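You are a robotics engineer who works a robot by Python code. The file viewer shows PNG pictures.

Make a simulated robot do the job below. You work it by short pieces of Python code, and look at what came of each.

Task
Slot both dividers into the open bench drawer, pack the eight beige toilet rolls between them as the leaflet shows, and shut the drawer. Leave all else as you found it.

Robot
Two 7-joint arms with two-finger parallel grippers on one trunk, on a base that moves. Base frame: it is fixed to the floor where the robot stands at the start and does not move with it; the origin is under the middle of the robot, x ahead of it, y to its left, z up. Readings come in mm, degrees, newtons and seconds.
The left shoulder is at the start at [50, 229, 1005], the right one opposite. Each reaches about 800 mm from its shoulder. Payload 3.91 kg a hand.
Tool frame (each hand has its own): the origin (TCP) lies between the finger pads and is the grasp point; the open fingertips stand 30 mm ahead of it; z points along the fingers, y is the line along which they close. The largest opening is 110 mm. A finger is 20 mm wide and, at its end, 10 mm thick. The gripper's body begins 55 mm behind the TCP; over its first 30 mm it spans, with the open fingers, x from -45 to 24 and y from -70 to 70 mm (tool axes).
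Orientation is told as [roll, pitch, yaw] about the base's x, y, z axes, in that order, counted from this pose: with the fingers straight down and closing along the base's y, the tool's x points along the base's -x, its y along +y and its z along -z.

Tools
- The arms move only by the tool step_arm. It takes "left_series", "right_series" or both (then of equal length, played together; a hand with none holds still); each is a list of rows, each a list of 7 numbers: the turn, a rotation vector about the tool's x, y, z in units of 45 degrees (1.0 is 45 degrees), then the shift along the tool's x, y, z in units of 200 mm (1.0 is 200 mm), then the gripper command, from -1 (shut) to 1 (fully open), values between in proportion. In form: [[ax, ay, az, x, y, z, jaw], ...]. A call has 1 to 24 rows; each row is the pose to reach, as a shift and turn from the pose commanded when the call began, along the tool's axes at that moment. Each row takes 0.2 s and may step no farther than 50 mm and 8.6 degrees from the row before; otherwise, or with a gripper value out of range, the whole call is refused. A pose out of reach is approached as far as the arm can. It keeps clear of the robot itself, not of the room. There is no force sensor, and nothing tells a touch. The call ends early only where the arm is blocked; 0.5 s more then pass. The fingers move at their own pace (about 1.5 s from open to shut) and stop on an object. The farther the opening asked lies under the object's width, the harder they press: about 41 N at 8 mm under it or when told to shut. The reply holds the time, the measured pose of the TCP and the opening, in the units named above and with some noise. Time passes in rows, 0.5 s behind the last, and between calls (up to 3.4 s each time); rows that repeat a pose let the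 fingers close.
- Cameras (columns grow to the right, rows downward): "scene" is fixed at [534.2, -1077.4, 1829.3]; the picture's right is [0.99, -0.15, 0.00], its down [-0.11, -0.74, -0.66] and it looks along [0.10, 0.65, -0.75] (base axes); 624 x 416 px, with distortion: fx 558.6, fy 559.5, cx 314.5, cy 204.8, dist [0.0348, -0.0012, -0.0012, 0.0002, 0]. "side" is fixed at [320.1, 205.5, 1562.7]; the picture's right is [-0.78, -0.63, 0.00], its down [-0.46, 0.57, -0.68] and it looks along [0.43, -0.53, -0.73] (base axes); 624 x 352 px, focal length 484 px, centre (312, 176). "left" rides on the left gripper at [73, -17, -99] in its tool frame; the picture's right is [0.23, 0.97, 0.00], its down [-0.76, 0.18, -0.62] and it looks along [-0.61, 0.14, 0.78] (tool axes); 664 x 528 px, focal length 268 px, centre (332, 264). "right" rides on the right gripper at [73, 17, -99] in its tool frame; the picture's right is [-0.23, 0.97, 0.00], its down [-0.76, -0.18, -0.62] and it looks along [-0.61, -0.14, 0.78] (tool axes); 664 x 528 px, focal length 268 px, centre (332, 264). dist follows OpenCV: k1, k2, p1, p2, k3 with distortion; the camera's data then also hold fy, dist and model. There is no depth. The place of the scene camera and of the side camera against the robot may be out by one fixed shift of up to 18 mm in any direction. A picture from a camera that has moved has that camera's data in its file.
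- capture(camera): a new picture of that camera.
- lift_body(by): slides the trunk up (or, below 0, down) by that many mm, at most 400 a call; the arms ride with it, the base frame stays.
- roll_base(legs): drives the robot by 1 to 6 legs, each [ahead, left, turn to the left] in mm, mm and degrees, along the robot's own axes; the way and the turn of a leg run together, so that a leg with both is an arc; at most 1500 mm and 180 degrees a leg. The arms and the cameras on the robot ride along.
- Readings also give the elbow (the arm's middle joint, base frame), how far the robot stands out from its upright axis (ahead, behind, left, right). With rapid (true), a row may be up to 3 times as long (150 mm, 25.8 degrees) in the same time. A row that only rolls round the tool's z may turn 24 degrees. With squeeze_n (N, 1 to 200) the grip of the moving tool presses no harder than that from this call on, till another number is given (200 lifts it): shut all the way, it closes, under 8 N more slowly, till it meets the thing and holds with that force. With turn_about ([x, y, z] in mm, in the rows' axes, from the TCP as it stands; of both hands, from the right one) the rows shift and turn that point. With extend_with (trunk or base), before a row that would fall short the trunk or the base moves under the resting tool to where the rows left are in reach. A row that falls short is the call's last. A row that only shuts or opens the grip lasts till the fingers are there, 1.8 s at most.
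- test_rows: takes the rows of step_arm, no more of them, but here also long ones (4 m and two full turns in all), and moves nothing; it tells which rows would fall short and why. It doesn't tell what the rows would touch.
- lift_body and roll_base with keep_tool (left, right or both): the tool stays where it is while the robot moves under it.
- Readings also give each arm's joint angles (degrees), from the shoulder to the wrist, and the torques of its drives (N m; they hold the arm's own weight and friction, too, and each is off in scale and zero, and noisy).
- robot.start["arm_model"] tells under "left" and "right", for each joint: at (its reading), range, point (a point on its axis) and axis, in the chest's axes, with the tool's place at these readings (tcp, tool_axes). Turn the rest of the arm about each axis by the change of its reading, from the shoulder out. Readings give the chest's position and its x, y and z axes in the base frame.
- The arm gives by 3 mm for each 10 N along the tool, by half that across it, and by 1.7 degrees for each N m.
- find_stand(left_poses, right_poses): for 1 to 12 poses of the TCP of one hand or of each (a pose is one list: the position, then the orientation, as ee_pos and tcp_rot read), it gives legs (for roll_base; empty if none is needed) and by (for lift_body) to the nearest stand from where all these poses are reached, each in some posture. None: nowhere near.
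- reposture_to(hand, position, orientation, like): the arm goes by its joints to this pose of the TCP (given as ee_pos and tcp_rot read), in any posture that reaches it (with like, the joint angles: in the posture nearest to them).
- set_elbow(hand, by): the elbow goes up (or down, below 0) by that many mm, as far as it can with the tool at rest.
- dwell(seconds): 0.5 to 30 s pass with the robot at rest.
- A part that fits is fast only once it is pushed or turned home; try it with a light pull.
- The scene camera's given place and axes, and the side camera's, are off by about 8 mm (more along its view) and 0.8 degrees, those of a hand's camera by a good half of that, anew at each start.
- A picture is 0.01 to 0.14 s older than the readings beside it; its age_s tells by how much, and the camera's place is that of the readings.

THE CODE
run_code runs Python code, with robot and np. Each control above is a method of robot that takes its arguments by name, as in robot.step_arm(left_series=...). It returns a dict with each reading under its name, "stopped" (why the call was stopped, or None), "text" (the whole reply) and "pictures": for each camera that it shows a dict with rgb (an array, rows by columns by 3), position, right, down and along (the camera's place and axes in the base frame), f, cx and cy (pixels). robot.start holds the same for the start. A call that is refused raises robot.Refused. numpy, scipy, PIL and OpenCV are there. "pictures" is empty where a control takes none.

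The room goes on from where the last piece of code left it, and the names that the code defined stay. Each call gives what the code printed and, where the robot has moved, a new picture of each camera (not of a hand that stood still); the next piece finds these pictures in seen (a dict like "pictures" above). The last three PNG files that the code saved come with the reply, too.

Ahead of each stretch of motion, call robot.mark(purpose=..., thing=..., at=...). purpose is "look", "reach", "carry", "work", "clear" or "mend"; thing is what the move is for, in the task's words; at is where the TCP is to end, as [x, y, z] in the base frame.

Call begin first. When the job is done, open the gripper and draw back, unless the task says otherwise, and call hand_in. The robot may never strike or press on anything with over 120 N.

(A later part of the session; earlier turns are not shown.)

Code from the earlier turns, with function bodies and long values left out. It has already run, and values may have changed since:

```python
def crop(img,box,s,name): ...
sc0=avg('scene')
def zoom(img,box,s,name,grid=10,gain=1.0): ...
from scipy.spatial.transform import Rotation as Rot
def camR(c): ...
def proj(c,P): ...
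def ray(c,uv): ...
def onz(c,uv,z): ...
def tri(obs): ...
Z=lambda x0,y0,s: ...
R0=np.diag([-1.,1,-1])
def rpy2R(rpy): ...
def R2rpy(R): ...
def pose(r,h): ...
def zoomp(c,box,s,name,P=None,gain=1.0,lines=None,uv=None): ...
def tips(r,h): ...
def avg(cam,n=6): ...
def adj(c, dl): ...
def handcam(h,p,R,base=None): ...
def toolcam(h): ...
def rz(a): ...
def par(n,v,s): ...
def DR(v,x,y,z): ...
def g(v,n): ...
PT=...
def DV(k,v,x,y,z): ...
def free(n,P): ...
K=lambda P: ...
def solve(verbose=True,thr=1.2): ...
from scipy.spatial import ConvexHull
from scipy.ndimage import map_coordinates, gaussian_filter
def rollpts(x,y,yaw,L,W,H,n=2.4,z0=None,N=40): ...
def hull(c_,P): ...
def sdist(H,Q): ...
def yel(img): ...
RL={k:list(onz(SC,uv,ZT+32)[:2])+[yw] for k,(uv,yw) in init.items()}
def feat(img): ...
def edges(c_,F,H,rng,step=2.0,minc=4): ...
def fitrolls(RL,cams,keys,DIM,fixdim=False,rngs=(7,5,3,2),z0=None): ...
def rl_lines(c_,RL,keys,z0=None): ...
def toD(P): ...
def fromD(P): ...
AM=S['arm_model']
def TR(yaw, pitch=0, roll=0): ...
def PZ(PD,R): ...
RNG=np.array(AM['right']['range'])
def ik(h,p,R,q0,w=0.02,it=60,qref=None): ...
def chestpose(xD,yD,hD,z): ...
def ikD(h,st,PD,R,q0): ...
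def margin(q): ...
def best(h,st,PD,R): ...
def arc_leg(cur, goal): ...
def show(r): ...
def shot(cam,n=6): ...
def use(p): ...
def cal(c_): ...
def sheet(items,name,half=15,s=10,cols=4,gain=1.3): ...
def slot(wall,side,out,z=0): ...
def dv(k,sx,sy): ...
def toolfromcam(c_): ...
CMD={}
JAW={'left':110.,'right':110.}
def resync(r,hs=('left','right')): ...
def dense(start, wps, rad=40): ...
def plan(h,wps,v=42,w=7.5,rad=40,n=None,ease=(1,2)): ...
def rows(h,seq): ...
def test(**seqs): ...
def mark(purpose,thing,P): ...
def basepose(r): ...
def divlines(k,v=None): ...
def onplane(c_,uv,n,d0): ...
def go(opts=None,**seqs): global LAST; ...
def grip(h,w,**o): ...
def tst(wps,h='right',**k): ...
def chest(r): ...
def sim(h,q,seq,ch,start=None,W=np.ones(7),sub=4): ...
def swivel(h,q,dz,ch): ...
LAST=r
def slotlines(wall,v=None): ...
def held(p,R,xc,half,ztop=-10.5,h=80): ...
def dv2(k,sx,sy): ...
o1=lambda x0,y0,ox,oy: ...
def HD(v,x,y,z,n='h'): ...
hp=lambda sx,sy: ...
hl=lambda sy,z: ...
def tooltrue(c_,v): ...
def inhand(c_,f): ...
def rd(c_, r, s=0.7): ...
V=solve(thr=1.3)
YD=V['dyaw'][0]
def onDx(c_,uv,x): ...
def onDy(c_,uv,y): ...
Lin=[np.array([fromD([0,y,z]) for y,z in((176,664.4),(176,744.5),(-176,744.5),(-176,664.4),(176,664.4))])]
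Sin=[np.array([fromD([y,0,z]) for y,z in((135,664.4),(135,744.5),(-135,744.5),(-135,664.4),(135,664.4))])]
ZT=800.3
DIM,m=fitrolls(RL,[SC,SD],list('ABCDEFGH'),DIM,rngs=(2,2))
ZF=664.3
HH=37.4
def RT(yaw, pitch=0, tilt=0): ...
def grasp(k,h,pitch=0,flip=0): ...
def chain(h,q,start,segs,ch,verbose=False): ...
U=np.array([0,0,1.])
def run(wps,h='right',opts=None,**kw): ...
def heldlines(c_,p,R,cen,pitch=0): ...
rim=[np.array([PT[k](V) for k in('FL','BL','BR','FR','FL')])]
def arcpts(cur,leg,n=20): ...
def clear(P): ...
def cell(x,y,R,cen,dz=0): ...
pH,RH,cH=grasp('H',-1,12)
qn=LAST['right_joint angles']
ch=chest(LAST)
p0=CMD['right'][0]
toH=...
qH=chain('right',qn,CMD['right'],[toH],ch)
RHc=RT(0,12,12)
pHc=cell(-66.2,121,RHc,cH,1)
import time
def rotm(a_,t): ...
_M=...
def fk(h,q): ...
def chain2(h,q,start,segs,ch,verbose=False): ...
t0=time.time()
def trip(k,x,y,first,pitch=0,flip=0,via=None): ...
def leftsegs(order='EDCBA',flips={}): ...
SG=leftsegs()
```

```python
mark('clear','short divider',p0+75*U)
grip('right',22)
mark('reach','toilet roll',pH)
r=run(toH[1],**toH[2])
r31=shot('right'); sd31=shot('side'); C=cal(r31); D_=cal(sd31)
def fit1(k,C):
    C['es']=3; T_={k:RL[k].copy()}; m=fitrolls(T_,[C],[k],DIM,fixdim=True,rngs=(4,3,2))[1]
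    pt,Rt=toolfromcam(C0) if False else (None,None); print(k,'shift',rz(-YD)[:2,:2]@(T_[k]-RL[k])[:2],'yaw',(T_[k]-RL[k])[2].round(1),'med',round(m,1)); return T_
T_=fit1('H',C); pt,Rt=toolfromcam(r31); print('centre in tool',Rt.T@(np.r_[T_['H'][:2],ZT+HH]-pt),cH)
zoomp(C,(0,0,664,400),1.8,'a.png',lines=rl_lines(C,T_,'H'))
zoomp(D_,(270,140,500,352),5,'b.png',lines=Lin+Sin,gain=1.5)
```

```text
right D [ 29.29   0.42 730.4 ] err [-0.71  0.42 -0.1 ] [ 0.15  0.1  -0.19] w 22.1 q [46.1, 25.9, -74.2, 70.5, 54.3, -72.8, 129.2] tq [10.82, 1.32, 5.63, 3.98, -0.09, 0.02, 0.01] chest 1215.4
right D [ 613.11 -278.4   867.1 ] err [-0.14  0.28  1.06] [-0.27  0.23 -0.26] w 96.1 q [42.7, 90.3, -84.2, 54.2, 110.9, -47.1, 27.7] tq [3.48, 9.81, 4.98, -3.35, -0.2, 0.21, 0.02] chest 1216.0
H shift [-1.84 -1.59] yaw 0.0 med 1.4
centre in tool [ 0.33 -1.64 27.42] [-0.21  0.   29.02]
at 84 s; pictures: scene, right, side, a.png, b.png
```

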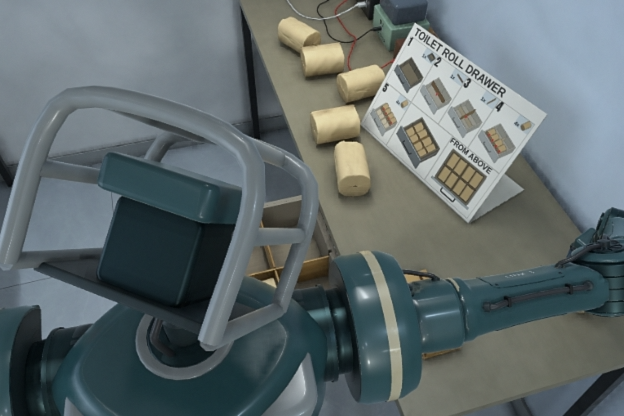

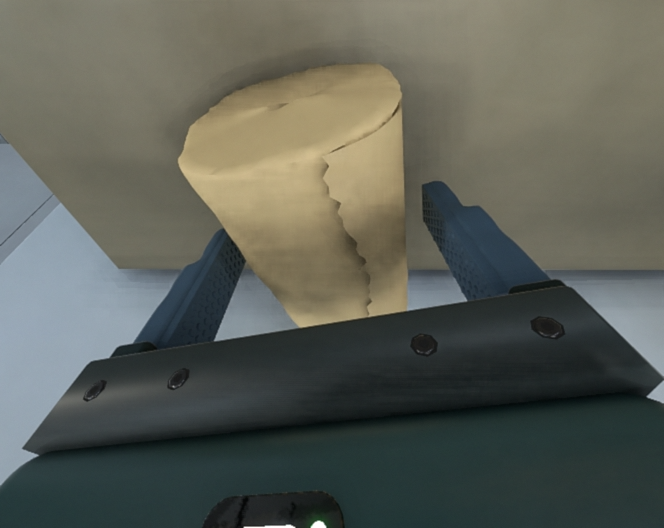

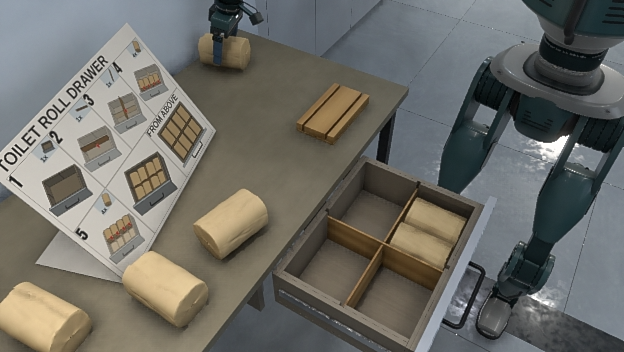

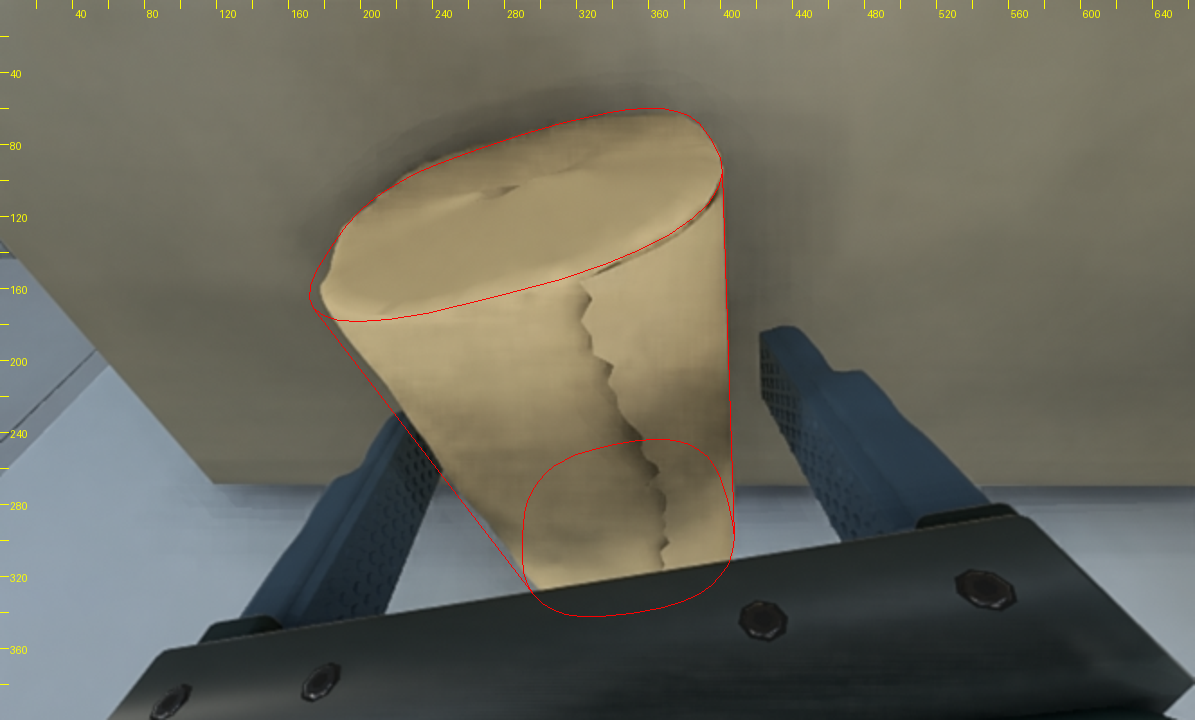

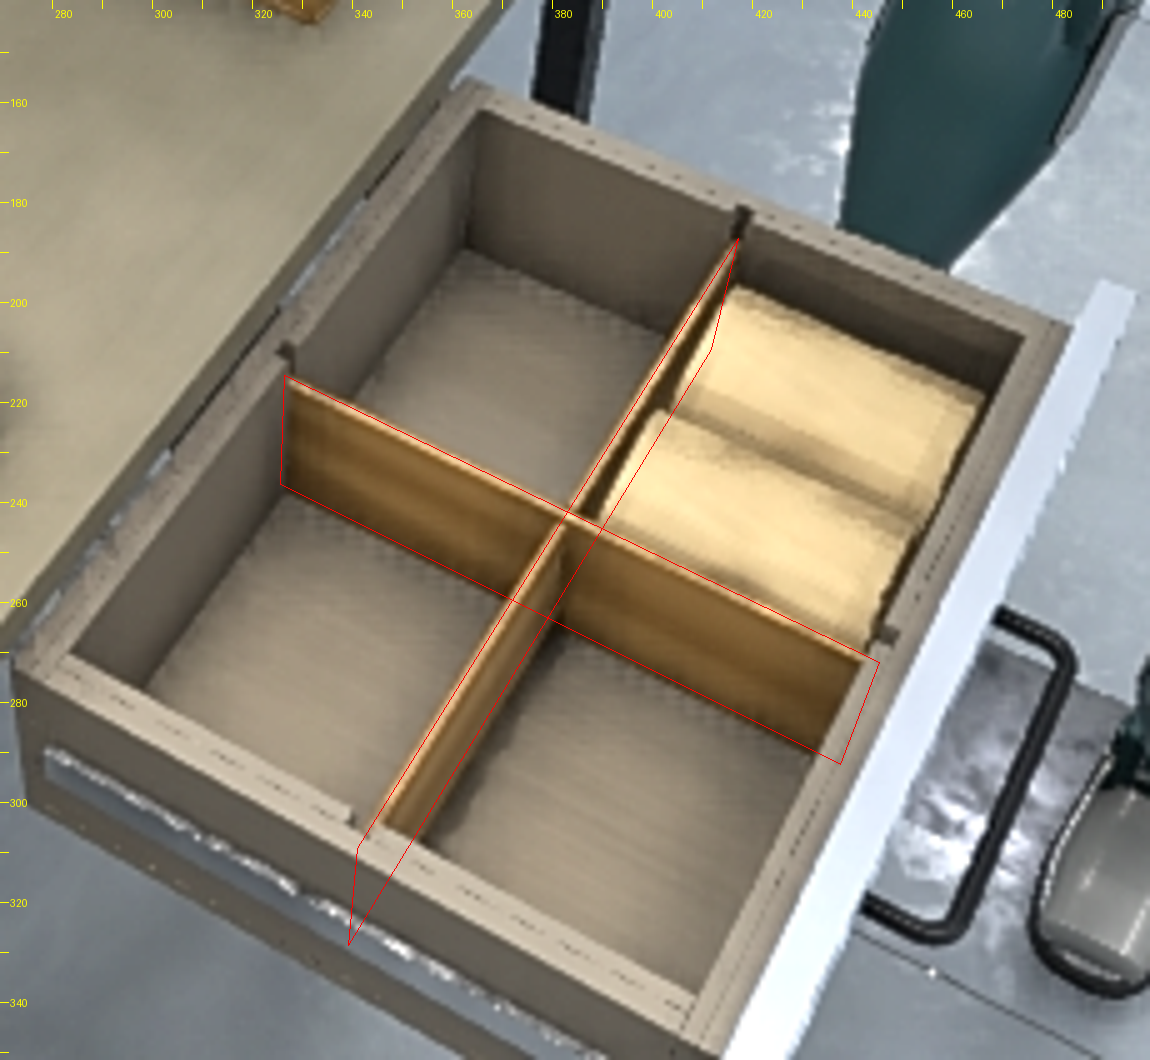

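```python
r=grip('right',60,squeeze_n=8)
r32=shot('right',3)
cH=np.array([0.3,0,28.5]); RHc=RT(0,12,12); pHc=cell(-66.2,121,RHc,cH,1)
qn=LAST['right_joint angles']; ch=chest(LAST); chU=(ch[0]+50*U,ch[1])
st=(-190,585,14,chU[0][2]); c2,R2c=chestpose(*st)
fw=lambda p,R:(R2c@chU[1].T@(p-chU[0])+c2,R2c@chU[1].T@R)
for car,yw in (([300,-190,955],60),([330,-250,955],60),([380,-330,950],65)):
    pcar=fromD(car); Rcar=RT(yw,12)
    q1=chain2('right',qn,(pH+50*U,RH),[('side',[(pcar,Rcar,60)],{})],chU,True)[0]
    q2=swivel('right',q1,-300,chU); print('elbow drop',fk('right',q1)[2][3][2]-fk('right',q2)[2][3][2],q2.round())
    pl_,Rl_=fw(pcar,Rcar); print('arrives',toD(pl_))
    sg=[('H put',[(fromD([100,90,925]),RT(-3,12,5),60),(pHc+135*U,RHc,60),(pHc,RHc,60)],dict(rad=[100,30])),('H out',[(pHc-100*RHc[:,2],RHc,80)],{})]
    print(chain2('right',q2,(pl_,Rl_),sg+SG,(c2,R2c),car[0]==330)[1])
A0=np.array([-175.5,-456.5,84.5]); A2=np.array([-190,585,14.])
for A1 in ([-480,-150,40],[-470,-180,35],[-490,-100,30]):
    A1=np.array(A1,float)
    for a_,b_ in((A0,A1),(A1,A2)):
        lg=arc_leg(a_,b_); P=arcpts(a_,lg)
        ext=min((P[:,0]+(np.cos(np.radians(P[:,2]))*px-np.sin(np.radians(P[:,2]))*py)-rad_).min() for px,py,rad_ in((-30,530,65),(-230,0,65),(230,370,90)))
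        print(A1,np.round(lg),clear(P),'rearmost',round(ext))
```

```text
right D [ 613.32 -278.32  867.2 ] err [0.07 0.35 1.16] [-0.12  0.07 -0.24] w 61.1 q [42.6, 90.3, -84.1, 54.3, 110.9, -46.9, 27.7] tq [4.01, 8.79, 5.12, -3.88, -0.18, 0.11, 0.04] chest 1216.0
side 10 err 0.0 mg [107.  44.  63.  21.  57.  61. 112.] end [ 43.  98. -74. 123.  66. -54.  60.] elb zmin 1267 [ 366. -471. 1290.] step 12.0
elbow drop 87.25060053980688 [ 128.  107. -147.  123.   61.  -72.   50.]
arrives [218.5  226.71 955.  ]
[251.9   0.   89.6  12. ]
side 9 err 0.0 mg [105.  37.  63.  19.  56.  70. 118.] end [ 39. 110. -79. 125.  67. -42.  54.] elb zmin 1269 [ 350. -508. 1337.] step 12.0
elbow drop 298.54959530330393 [ 151.  147. -138.  125.   44. -101.   15.]
arrives [171.88 178.47 955.  ]
H put 12 err 81.0 mg [ 24.   0.   6.  20.  69.  18. 131.] end [ 112.  147. -141.   88.   90.  -55.  -41.] elb zmin 1049 [-265.  145. 1158.] step 13.0
H out 4 err 67.8 mg [ 63.   0.   1.  41.  62.  63. 128.] end [  90.  147. -145.  103.  102.  -34.  -44.] elb zmin 1178 [-289.  140. 1250.] step 11.0
E pick 14 err 0.0 mg [ 82.   4.   4.  35.  65.  54. 118.] end [  76.   88. -111.   99.   83.  -55.  -52.] elb zmin 1252 [  15.   81. 1252.] step 7.0
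E put 17 err 74.0 mg [ 80.  11.   5.  32.  80.  54. 120.] end [  90.  133. -142.   99.   80.  -41.  -15.] elb zmin 1250 [-224.   97. 1250.] step 9.0
E out 4 err 57.6 mg [ 80.  12.   4.  39.  85.  75. 158.] end [  84.  135. -140.  105.   77.  -37.  -11.] elb zmin 1251 [-234.  102. 1271.] step 3.0
D pick 15 err 0.0 mg [ 77.  14.   9.  32.  83.  52. 110.] end [  84.   65. -124.  106.   75.  -53.   62.] elb zmin 1240 [ 120.  144. 1240.] step 8.0
D put 18 err 113.4 mg [ 74.  35.   4.  34.  70.  56. 111.] end [  96.  112. -143.   72.   94.  -39.  -23.] elb zmin 1239 [-114.   67. 1239.] step 10.0
D out 4 err 93.4 mg [ 74.  35.   4.  69.  55.  76. 149.] end [  75.  100. -141.   71.  109.  -26.  -21.] elb zmin 1239 [ -56.   66. 1262.] step 21.0
C pick 19 err 0.0 mg [ 90.  44.  12.  37.  61.  45. 118.] end [  76.   35. -102.   73.   84.  -67.   48.] elb zmin 1196 [ 201.  278. 1196.] step 9.0
C put 21 err 3.0 mg [ 40.  34.   5.  36.   6.  45. 115.] end [-24.  80. -49.  57. 143. -28. -49.] elb zmin 1199 [ -27.   77. 1199.] step 89.0
C out 4 err 0.0 mg [ 38.  49.  53.  60.   3.  88. 114.] end [ 15.  98. -93.  75. 153. -26. -52.] elb zmin 1220 [ -18.   73. 1289.] step 33.0
B pick 21 err 0.0 mg [ 67.  35.  59.  37.  19.  12. 108.] end [ 44.  12. -55.  74.  41. -93.  62.] elb zmin 1053 [ 140.  379. 1053.] step 15.0
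B put 21 err 0.0 mg [ 59.  36.  63.  38.  24.  15. 109.] end [  7.  83. -84.  83. 140. -16. -36.] elb zmin 1058 [  -4.   81. 1209.] step 15.0
B out 4 err 0.0 mg [ 73.  46.  63.  47.  19.  96. 133.] end [  8. 101. -84.  97. 145. -19. -39.] elb zmin 1229 [ -15.   75. 1304.] step 7.0
A pick 22 err 0.1 mg [42.  9. 70. 37. 27.  4. 51.] end [ 45. -14. -45.  54.  23. -95. 120.] elb zmin 1023 [ 107.  515. 1067.] step 29.0
A put 25 err 0.0 mg [ 3.  9. 98. 36. 94.  4. 51.] end [-47.  44.  26.  83.  60. -59. -14.] elb zmin 1023 [-176.  125. 1105.] step 15.0
A out 4 err 0.0 mg [  5.  67. 106.  46. 100.  47. 160.] end [-61.  45.  41.  98.  64. -68.  -9.] elb zmin 1115 [-202.  111. 1149.] step 6.0
[113.4   0.   88.9  15.3]
side 8 err 0.0 mg [101.  26.  57.  23.  55.  71. 143.] end [ 35. 121. -90. 121.  80. -24.  28.] elb zmin 1271 [ 327. -535. 1382.] step 13.0
elbow drop 284.87229858907955 [ 130.  147. -123.  121.   58.  -88.    0.]
arrives [113.05 104.73 950.  ]
[251.9   0.   89.4  11.2]
[-480. -150.   40.] [133. 423. -44.] (216, 274, 320) rearmost -924
[-480. -150.   40.] [597. 528. -26.] (203, 210, 334) rearmost -909
[-470. -180.   35.] [ 93. 406. -50.] (224, 279, 320) rearmost -898
[-470. -180.   35.] [575. 583. -21.] (187, 192, 334) rearmost -864
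[-490. -100.   30.] [135. 475. -54.] (219, 271, 320) rearmost -907
[-490. -100.   30.] [537. 524. -16.] (197, 209, 334) rearmost -846
at 87 s; pictures: scene, right, side
```

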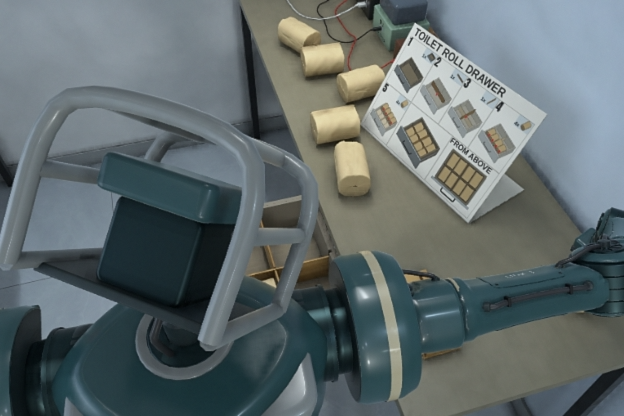

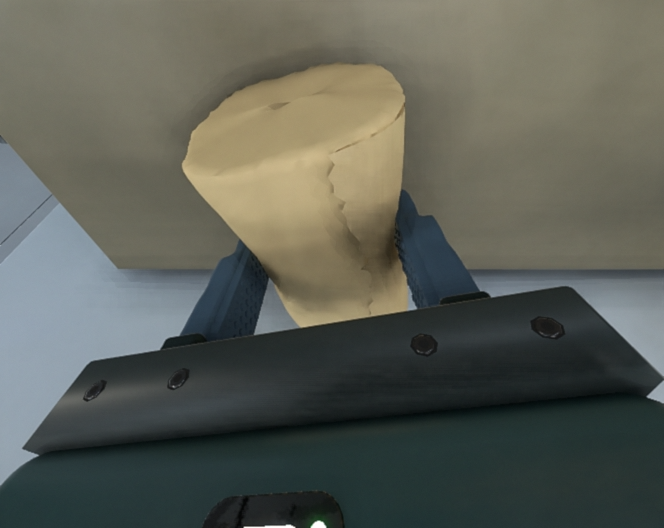

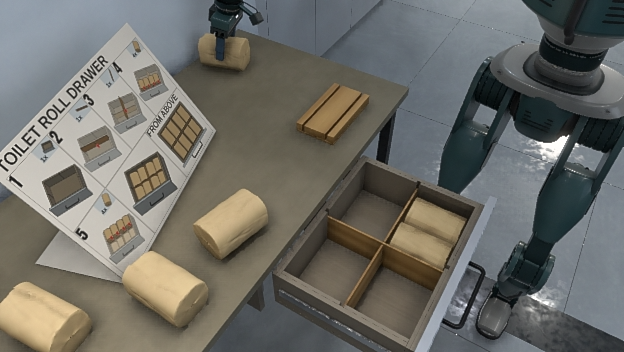

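```python
for car,yw in ((toD(pH+50*U),17),([300,-100,955],60),([250,-70,955],60),([200,-80,955],60)):
    pcar=fromD(car); Rcar=RT(yw,12)
    q1=chain2('right',qn,(pH+50*U,RH),[('side',[(pcar+.01,Rcar,60)],{})],chU,False)[0] if yw!=17 else np.array(qn)
    q2=swivel('right',q1,-300,chU); print(q1.round(),'elbow drop',round(fk('right',q1)[2][3][2]-fk('right',q2)[2][3][2]),q2.round())
    if yw==17:
        pcar=fromD([330,-250,955]); Rcar=RT(60,12); q2=chain2('right',q2,(pH+50*U,RH),[('side',[(pcar,Rcar,60)],{})],chU,True)[0]
    pl_,Rl_=fw(pcar,Rcar); print('arrives',toD(pl_))
    sg=[('H put',[(fromD([130,90,940]),RT(-3,12,5),60),(pHc+135*U,RHc,60),(pHc,RHc,60)],dict(rad=[100,30])),('H out',[(pHc-100*RHc[:,2],RHc,80)],{})]
    print(chain2('right',q2,(pl_,Rl_),sg+SG,(c2,R2c),yw==17)[1])
```

```text
[ 43.  90. -84.  54. 111. -47.  28.] elbow drop 2 [ 106.   91. -147.   54.  110.  -47.   28.]
side 9 err 0.0 mg [ 58.  30.   5.  19.  70.  50. 131.] end [ 103.  116. -125.  125.   63.  -65.   41.] elb zmin 1223 [ 332. -572. 1227.] step 12.0
arrives [171.88 178.47 955.  ]
H put 12 err 85.9 mg [ 60.   1.   6.  21.  68.  52. 132.] end [ 110.  146. -141.   89.   91.  -55.  -40.] elb zmin 1166 [-265.  141. 1166.] step 15.0
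H out 4 err 72.1 mg [ 65.   0.   0.  41.  62.  64. 128.] end [  90.  147. -145.  103.  102.  -34.  -44.] elb zmin 1184 [-289.  140. 1250.] step 12.0
E pick 14 err 0.0 mg [ 82.   4.   4.  35.  65.  54. 118.] end [  76.   88. -111.   99.   83.  -55.  -52.] elb zmin 1252 [  15.   81. 1252.] step 7.0
E put 17 err 74.0 mg [ 80.  11.   5.  32.  80.  54. 120.] end [  90.  133. -142.   99.   80.  -40.  -15.] elb zmin 1251 [-223.   97. 1251.] step 9.0
E out 4 err 57.7 mg [ 80.  12.   4.  39.  84.  75. 158.] end [  84.  135. -140.  105.   77.  -37.  -11.] elb zmin 1251 [-234.  102. 1272.] step 3.0
D pick 15 err 0.0 mg [ 77.  14.   9.  32.  83.  52. 110.] end [  84.   65. -124.  106.   75.  -53.   62.] elb zmin 1240 [ 120.  144. 1240.] step 8.0
D put 18 err 113.4 mg [ 74.  35.   4.  34.  70.  56. 111.] end [  96.  112. -143.   72.   94.  -39.  -23.] elb zmin 1239 [-114.   67. 1239.] step 10.0
D out 4 err 93.4 mg [ 74.  35.   4.  69.  55.  76. 149.] end [  75.  100. -141.   71.  109.  -26.  -21.] elb zmin 1239 [ -56.   66. 1262.] step 21.0
C pick 19 err 0.0 mg [ 90.  44.  12.  37.  61.  45. 118.] end [  76.   35. -102.   73.   84.  -67.   48.] elb zmin 1196 [ 201.  278. 1196.] step 9.0
C put 21 err 2.9 mg [ 41.  34.   5.  36.   6.  45. 115.] end [-22.  80. -51.  57. 144. -28. -50.] elb zmin 1200 [ -26.   77. 1200.] step 87.0
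C out 4 err 0.0 mg [ 40.  49.  53.  60.   3.  88. 114.] end [ 15.  98. -93.  75. 153. -26. -52.] elb zmin 1220 [ -18.   73. 1290.] step 33.0
B pick 21 err 0.0 mg [ 67.  35.  59.  37.  19.  12. 108.] end [ 44.  12. -55.  74.  41. -94.  62.] elb zmin 1053 [ 140.  379. 1053.] step 15.0
B put 21 err 0.0 mg [ 58.  36.  63.  38.  24.  15. 109.] end [  7.  83. -84.  83. 140. -16. -36.] elb zmin 1058 [  -4.   81. 1209.] step 15.0
B out 4 err 0.0 mg [ 73.  46.  63.  47.  19.  96. 133.] end [  8. 101. -84.  97. 145. -19. -39.] elb zmin 1229 [ -15.   75. 1304.] step 7.0
A pick 22 err 0.1 mg [41.  8. 70. 37. 27.  3. 52.] end [ 45. -15. -44.  54.  21. -96. 119.] elb zmin 1018 [ 104.  518. 1066.] step 32.0
A put 25 err 0.0 mg [ 5.  8. 98. 36. 97.  3. 52.] end [-46.  42.  27.  83.  58. -61. -15.] elb zmin 1018 [-178.  131. 1098.] step 12.0
A out 4 err 0.0 mg [  7.  66. 105.  46. 101.  45. 159.] end [-59.  43.  42.  98.  63. -70. -10.] elb zmin 1107 [-204.  117. 1140.] step 6.0
[113.4   0.1  87.4  15.3]
[ 50.  82. -71. 109.  68. -66.  55.] elbow drop 256 [  16.    9.   30.  109.    2. -115.   -6.]
arrives [303.38 256.63 955.  ]
[ 0.   6.1 13.4 55.5]
[ 53.  74. -70. 109.  64. -72.  62.] elbow drop 231 [  17.    7.   21.  109.   -0. -115.    2.]
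arrives [315.05 313.75 955.  ]
[593.8   1.   32.8  38.1]
[ 52.  70. -70. 116.  60. -77.  72.] elbow drop 215 [  10.   19.    6.  116.   15. -115.   25.]
arrives [289.   357.59 955.  ]
[ 0.   5.9 13.4 55.3]
at 87 s; pictures: none, as the robot has not moved
```

```python
mark('carry','toilet roll',pHc)
r=robot.lift_body(by=50); LAST=r; resync(r); CMD['right']=(CMD['right'][0],RH)
r=run([(fromD([300,-105,968]),RT(60,12),60)],v=40,ease=(2,3))
r=robot.set_elbow(hand='right',by=-190); LAST=r; show(r); resync(r)
r33=shot('right',3)
A1=np.array([-505,-110,30.])
for a_,b_ in((A0,A1),(A1,A2)):
    lg=arc_leg(a_,b_); P=arcpts(a_,lg); print(np.round(lg),clear(P))
    print([np.round(p_[:2]+rz(p_[2])[:2,:2]@[395,-440]).tolist() for p_ in P[::4]])
```

```text
right D [ 300.6  -105.35  969.  ] err [ 0.6  -0.35  1.  ] [-0.05 -0.08 -0.01] w 61.3 q [46.3, 84.0, -64.8, 110.4, 69.2, -67.4, 54.8] tq [6.67, 5.63, 7.83, 0.98, -0.28, 0.14, 0.01] chest 1267.1
t 93.4 stopped None
left D [-522.49 -190.27 1078.3 ] rpy [-0.1   0.   84.71] w 110.0 q [77.0, 107.7, -78.2, 143.3, 91.8, -86.5, 35.9] elb [-704.19 -425.89 1289.4 ]
right D [ 300.82 -105.18  969.2 ] rpy [  0.2  -12.    59.81] w 61.3 q [2.0, 45.2, 9.4, 110.3, 42.2, -102.6, 31.2] elb [ 284.61 -423.25 1049.4 ]
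base D [-174.96 -456.52] 84.6 chest z 1266.7 out [430.0, 295.0, 594.0, 517.0]
[118. 483. -54.] (223, 285, 320)
[[300.0, -105.0], [266.0, -163.0], [221.0, -213.0], [167.0, -253.0], [106.0, -281.0]]
[554. 528. -16.] (202, 216, 334)
[[57.0, -294.0], [95.0, -173.0], [141.0, -55.0], [193.0, 60.0], [251.0, 172.0]]
at 94 s; pictures: scene, right, left, side
```

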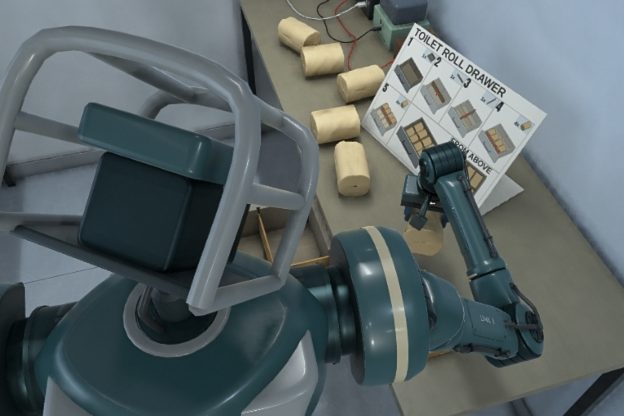

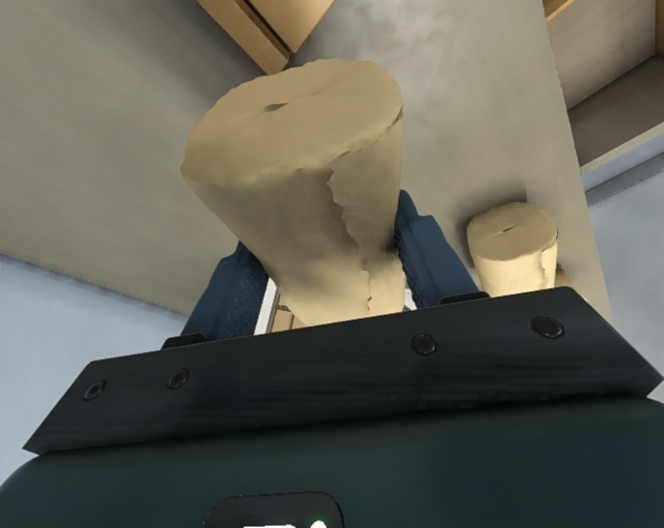

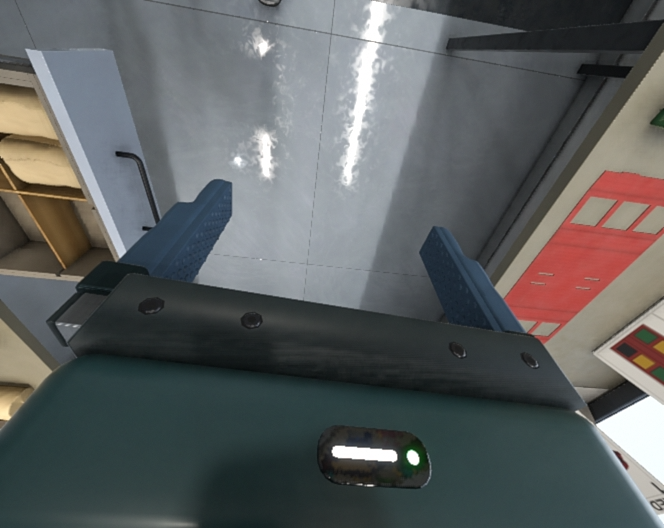

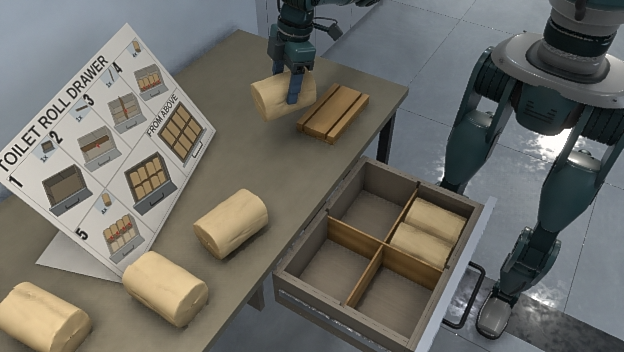

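```python
b_=LAST['robot x, y, heading']; A0=np.r_[toD([b_[0],b_[1],0])[:2],b_[2]-YD]
legs=[arc_leg(A0,A1),arc_leg(A1,A2)]
r=robot.roll_base(legs=legs); LAST=r; show(r); print([l for l in r['text'].split('\n')[-2:]]); resync(r)
r34=shot('right'); sc34=shot('scene')
```

```text
t 118.2 stopped None
left D [ -50.13 1000.6  1080.3 ] rpy [ 0.1   0.   14.11] w 110.0 q [77.0, 107.7, -78.2, 143.3, 91.9, -86.5, 35.9] elb [-333.58 1093.18 1288.6 ]
right D [306.1  254.89 968.4 ] rpy [ -0.2  -12.   -10.39] w 61.3 q [2.0, 45.4, 9.2, 110.4, 42.1, -102.5, 31.4] elb [  -1.44  165.96 1050.7 ]
base D [-182.34  585.88] 13.9 chest z 1267.1 out [430.0, 295.0, 594.0, 518.0]
['chest position: [313.2, 222.8, 1267.1]', 'chest axes: [[0.9315, 0.3638, 0.0001], [-0.3638, 0.9315, 0.0005], [0.0001, -0.0005, 1.0]]']
at 118 s; pictures: scene, right, left, side
```

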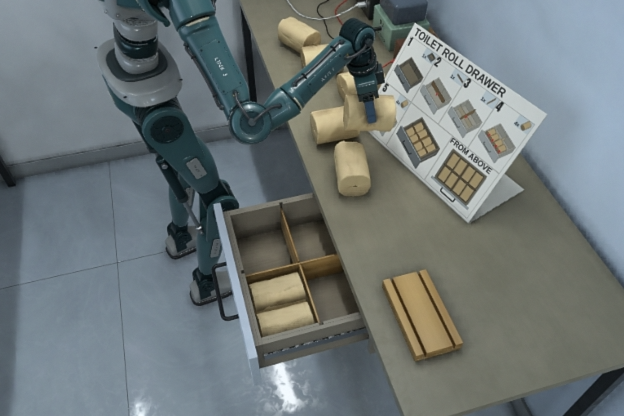

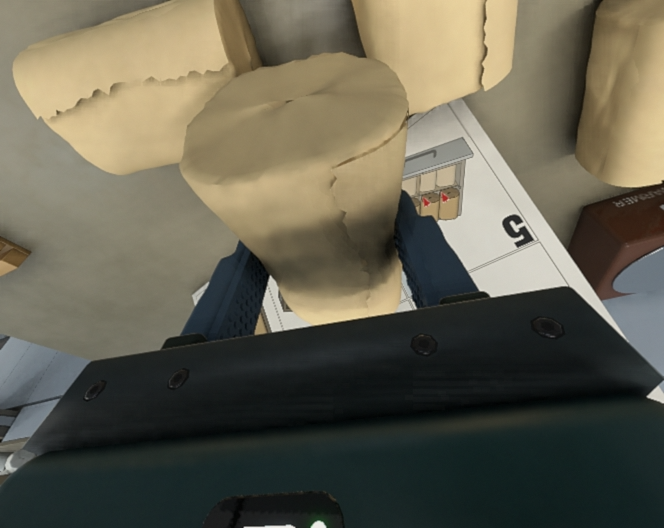

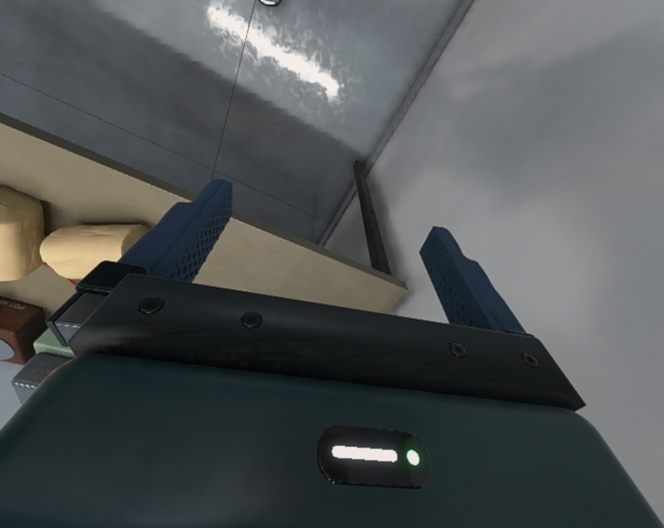

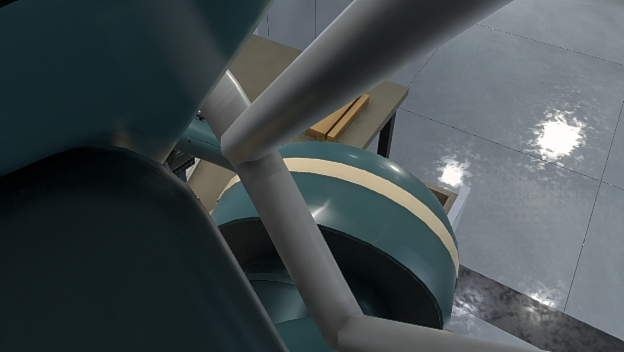

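```python
SCn=cal(sc34)
def drlines(dx):
    o=rz(YD)@[dx,0,0]
    return [l+o for l in rim]+[Lin[0][[1,2]]+o,Sin[0][[1,2]]+o]+[np.array([PT[k](V) for k in('pLo','pLi','pRi','pRo','pLo')])+o]
def drawer_dx(c_,guess,F=None):
    # match the bright top of the front panel
    G=gaussian_filter(c_['rgb'].astype(float).mean(2),.5); best_=[]
    ys=np.linspace(-200,200,80)
    for dx in np.arange(guess-15,guess+15,.25):
        def m(x): 
            q=proj(c_,np.array([fromD([x+dx,y,769.5]) for y in ys])); return np.median(map_coordinates(G,[q[:,1]-.5,q[:,0]-.5],order=1))
        best_.append((m(-149.5)-m(-144.5),dx))
    return max(best_)[1]
print('start',drawer_dx(cal(sc0),0),'now',drawer_dx(SCn,55))
DX=drawer_dx(SCn,55)-drawer_dx(cal(sc0),0)
zoomp(SCn,(200,180,390,390),5,'a.png',lines=drlines(DX),gain=1.3)
def heldpts(cen,pitch,yaw=0):
    P=rollpts(0,0,0,*DIM,z0=-DIM[2]/2); return P@(R0.T@Rot.from_euler('y',pitch,degrees=True).as_matrix()@rz(yaw)).T+cen
def heldL(c_,p,R,cen,pitch,yaw=0):
    P=heldpts(cen,pitch,yaw)@R.T+p; v=ConvexHull(proj(c_,P)).vertices
    return [np.r_[P[:40],P[:1]],np.r_[P[40:],P[40:41]],P[np.r_[v,v[0]]]]
C=cal(r34); pt,Rt=toolfromcam(r34)
zoomp(C,(120,0,520,350),2.8,'b.png',lines=heldL(C,pt,Rt,np.array([1.5,0,29.5]),22))
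zoomp(SCn,(320,70,420,150),10,'c.png',lines=heldL(SCn,pt,Rt,np.array([1.5,0,29.5]),22))
```

```text
start -0.25 now 59.0
at 118 s; pictures: a.png, b.png, c.png
```

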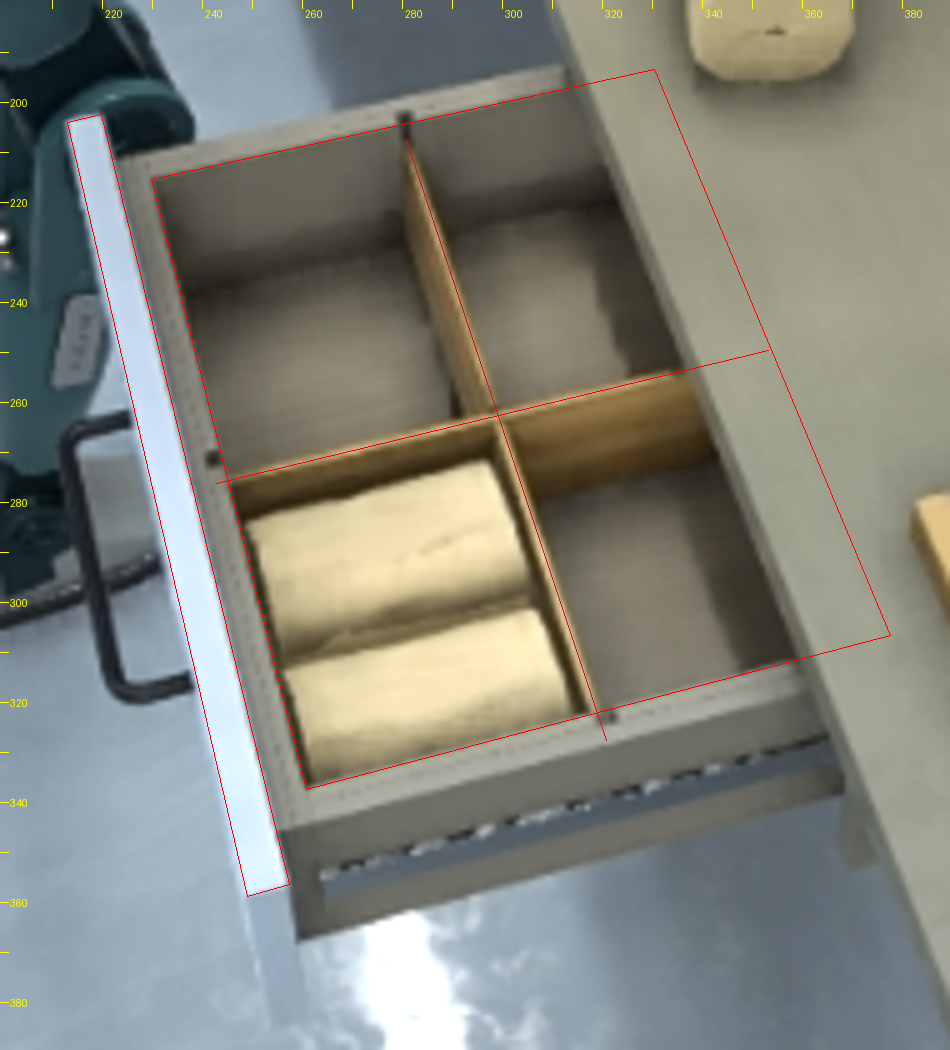

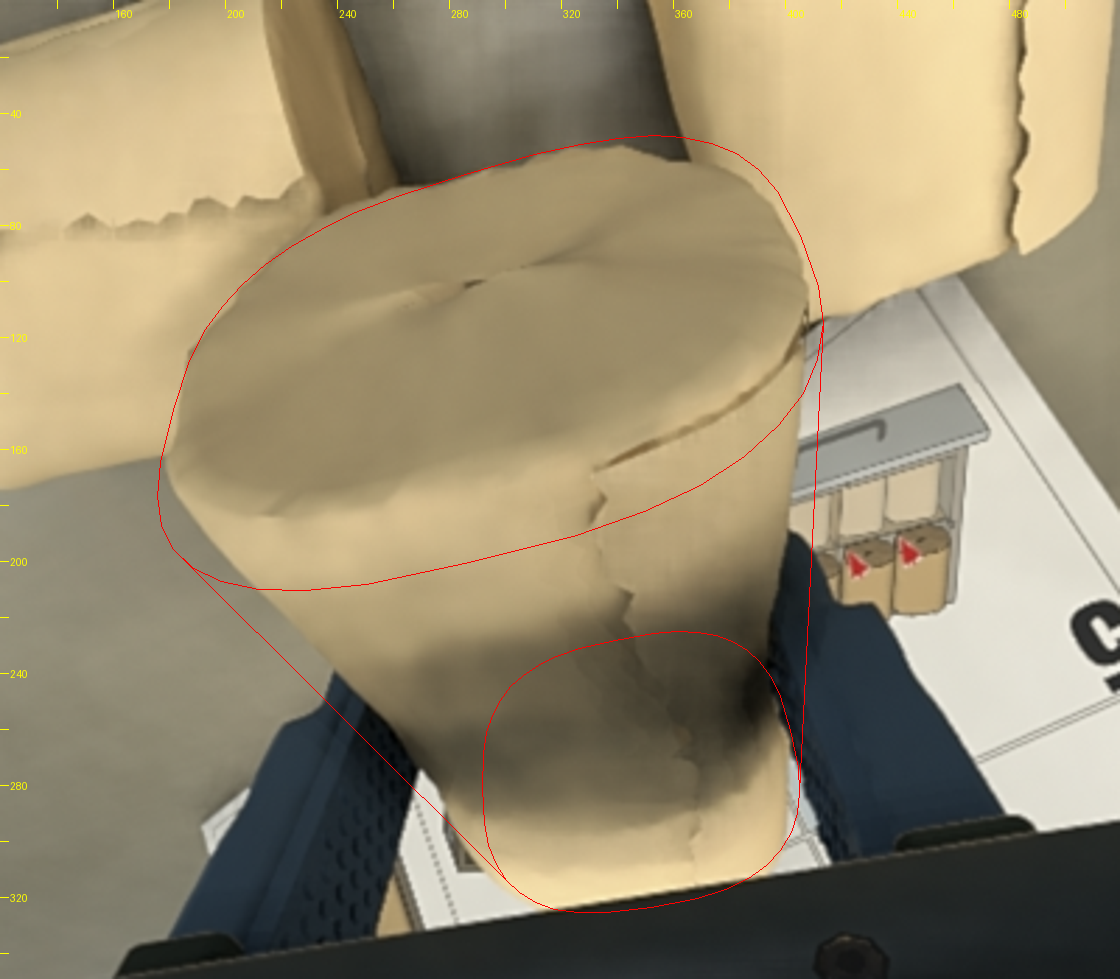

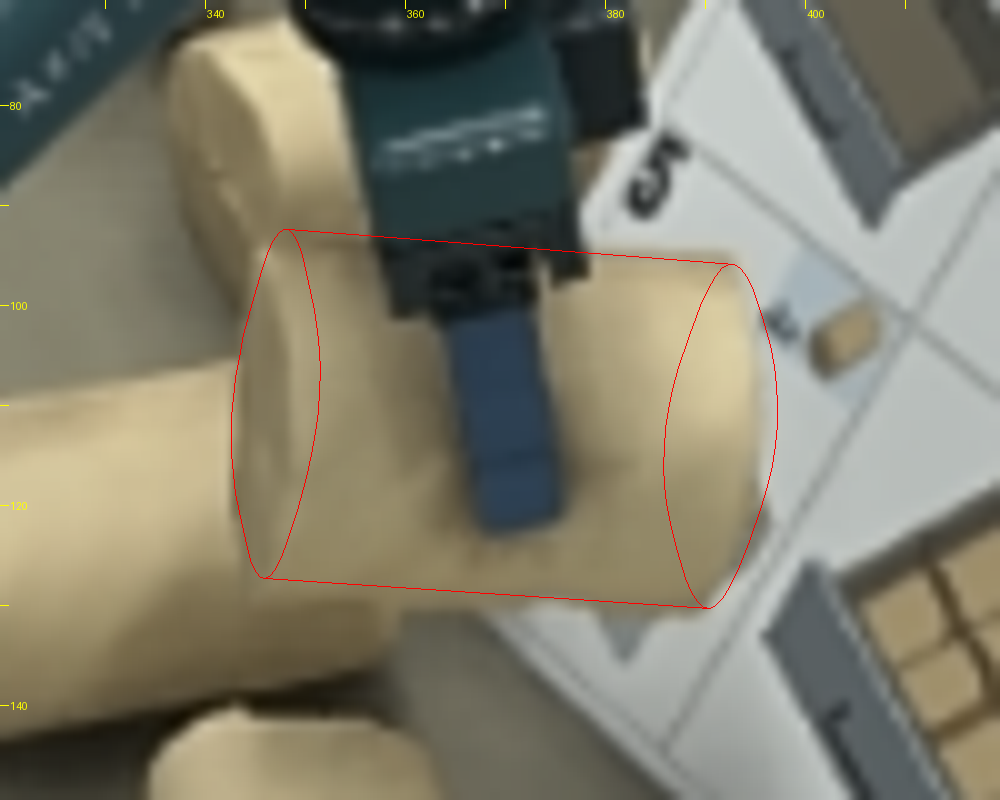

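```python
cH=np.array([1.5,0,32]); PH=16
zoomp(C,(120,0,520,350),2.8,'b.png',lines=heldL(C,pt,Rt,cH,PH))
zoomp(SCn,(320,70,420,150),10,'c.png',lines=heldL(SCn,pt,Rt,cH,PH))
RHc=RT(0,PH,12); pHc=cell(-66.2+DX,121,RHc,cH,1)
CMD['right']=((CMD['right'][0]+pt)/2,CMD['right'][1]); ch=chest(LAST)
sg=[('H put',[(fromD([130,130,950]),RT(-3,15,6),60),(pHc+145*U,RHc,60),(pHc+112*U,RHc,60),(pHc,RHc,60)],dict(rad=[100,30,0])),('H out',[(pHc-100*RHc[:,2],RHc,80)],{})]
for yw in(90,-90):
    hb=[('handle',[(fromD([-140,50,830]),RT(yw),24),(fromD([-146,45,725]),RT(yw),24)],dict(rad=30)),('pull',[(fromD([-205,45,725]),RT(yw),10)],{})]
    chain2('right',LAST['right_joint angles'],CMD['right'],sg+hb,ch,True)
```

```text
H put 14 err 0.0 mg [ 11.  31.  85.  22.  96.  14. 124.] end [-44.   9.  50.  89.  62. -65. -48.] elb zmin 1040 [-262.  266. 1040.] step 12.0
H out 4 err 0.0 mg [ 11.  31.  88.  41.  94.  41. 125.] end [-55.   8.  59. 103.  70. -74. -45.] elb zmin 1049 [-303.  259. 1084.] step 6.0
handle 17 err 0.0 mg [ 0. 31. 88. 42. 93. 41. 33.] end [ -55.   11.   49.   82.   55.  -58. -139.] elb zmin 1085 [-295.  243. 1085.] step 8.0
pull 3 err 0.0 mg [  7.  31.  97.  63. 103.  59.  23.] end [ -59.    8.   50.   78.   61.  -54. -149.] elb zmin 1090 [-313.  257. 1099.] step 4.0
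H put 14 err 0.0 mg [ 11.  31.  85.  22.  96.  14. 124.] end [-44.   9.  50.  89.  62. -65. -48.] elb zmin 1040 [-262.  266. 1040.] step 12.0
H out 4 err 0.0 mg [ 11.  31.  88.  41.  94.  41. 125.] end [-55.   8.  59. 103.  70. -74. -45.] elb zmin 1049 [-303.  259. 1084.] step 6.0
handle 16 err 0.0 mg [ 11.  23.  76.  39.  95.  32. 131.] end [-42.   3.  66.  82.  41. -70.  28.] elb zmin 1031 [-266.  295. 1031.] step 8.0
pull 3 err 0.0 mg [ 20.  23.  78.  63. 117.  46. 146.] end [-46.   0.  69.  78.  47. -67.  20.] elb zmin 1036 [-286.  304. 1045.] step 4.0
at 118 s; pictures: b.png, c.png
```

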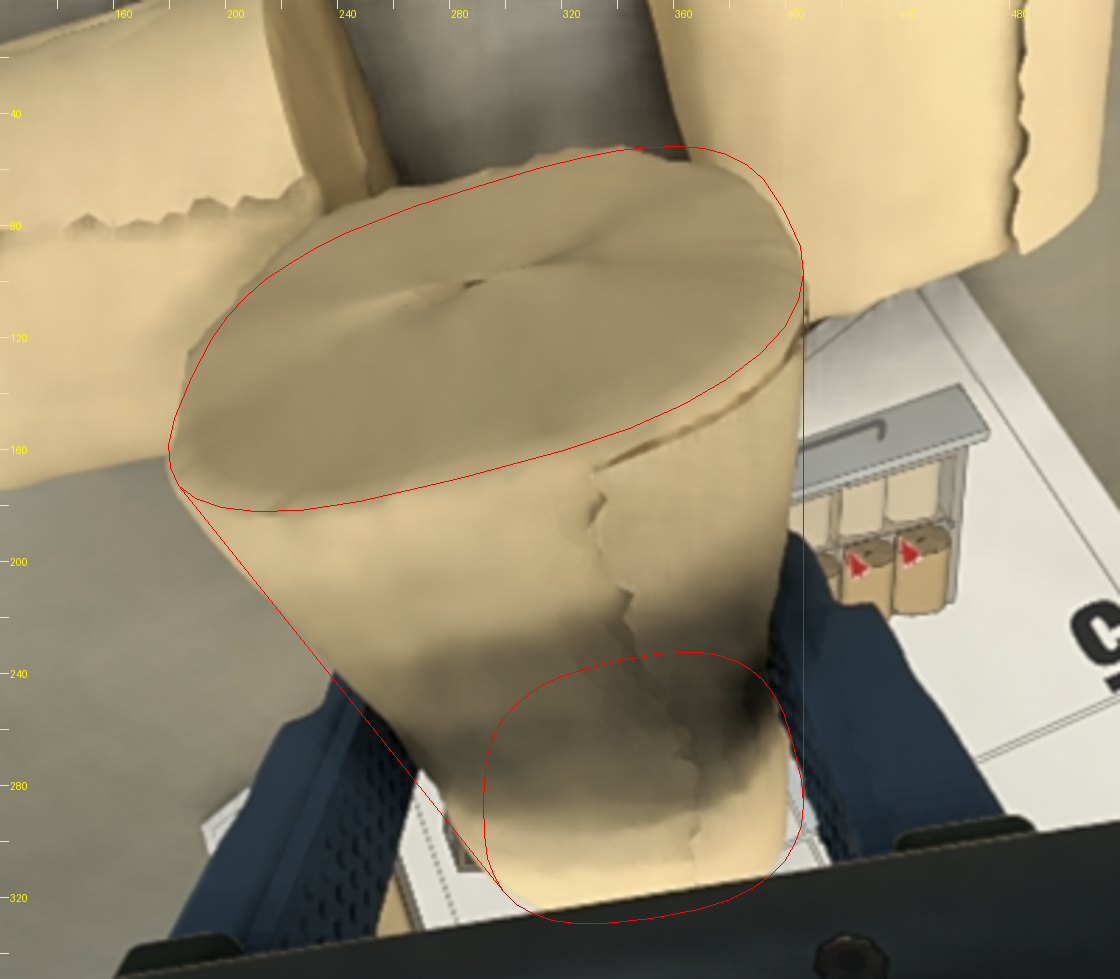

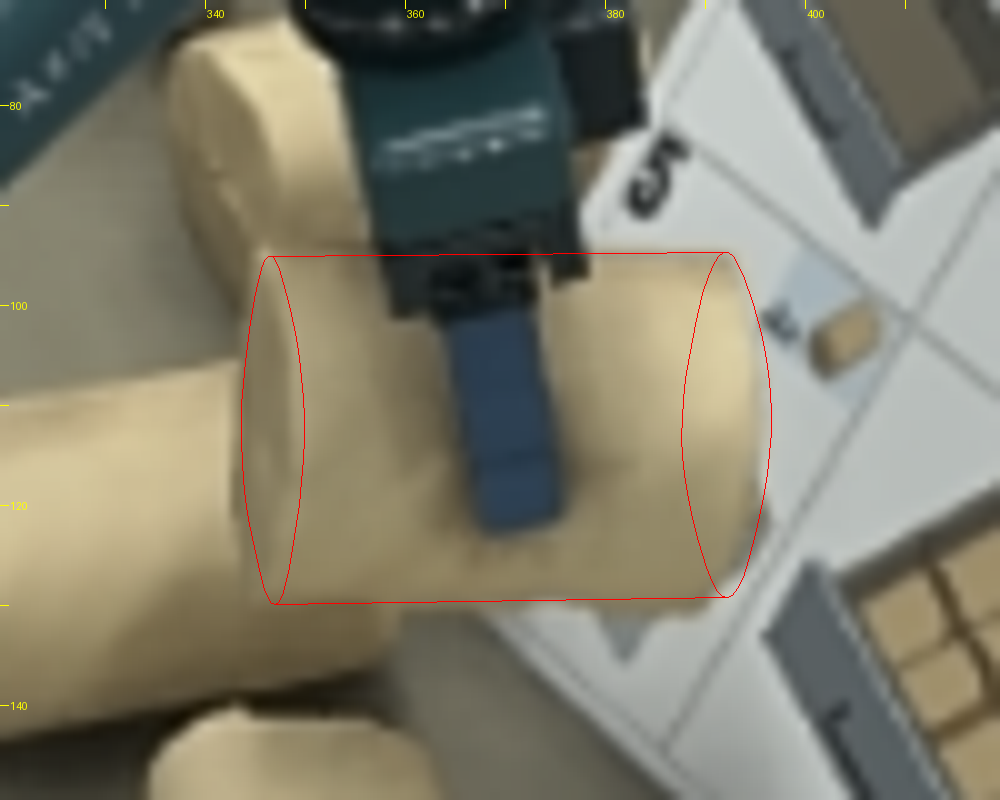

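```python
cH=np.array([3,0,32.5]); PH=17
RHc=RT(0,PH,12); pHc=cell(-66.2+DX,121,RHc,cH,1)
mark('carry','toilet roll',pHc)
r=run([(fromD([140,140,962]),RT(-3,15,6),60),(pHc+148*U,RHc,60),(pHc+110*U,RHc,60)],rad=[100,30],ease=(2,3))
r35=shot('right'); sc35=shot('scene'); C=cal(r35); SCn=cal(sc35); pt,Rt=toolfromcam(r35)
zoomp(C,(0,0,664,400),1.8,'a.png',lines=heldL(C,pt,Rt,cH,PH)+drlines(DX))
zoomp(SCn,(200,140,360,300),6,'b.png',lines=heldL(SCn,pt,Rt,cH,PH),gain=1.2)
```

```text
right D [-14.58 115.31 842.7 ] err [-1.    0.95 -1.26] [ 0.07  0.11 -0.33] w 61.3 q [-49.0, 4.4, 62.5, 109.2, 64.1, -80.8, -40.4] tq [-4.25, 3.5, 5.42, 5.49, 0.34, 0.15, 0.04] chest 1266.4
at 121 s; pictures: scene, right, side, a.png, b.png
```

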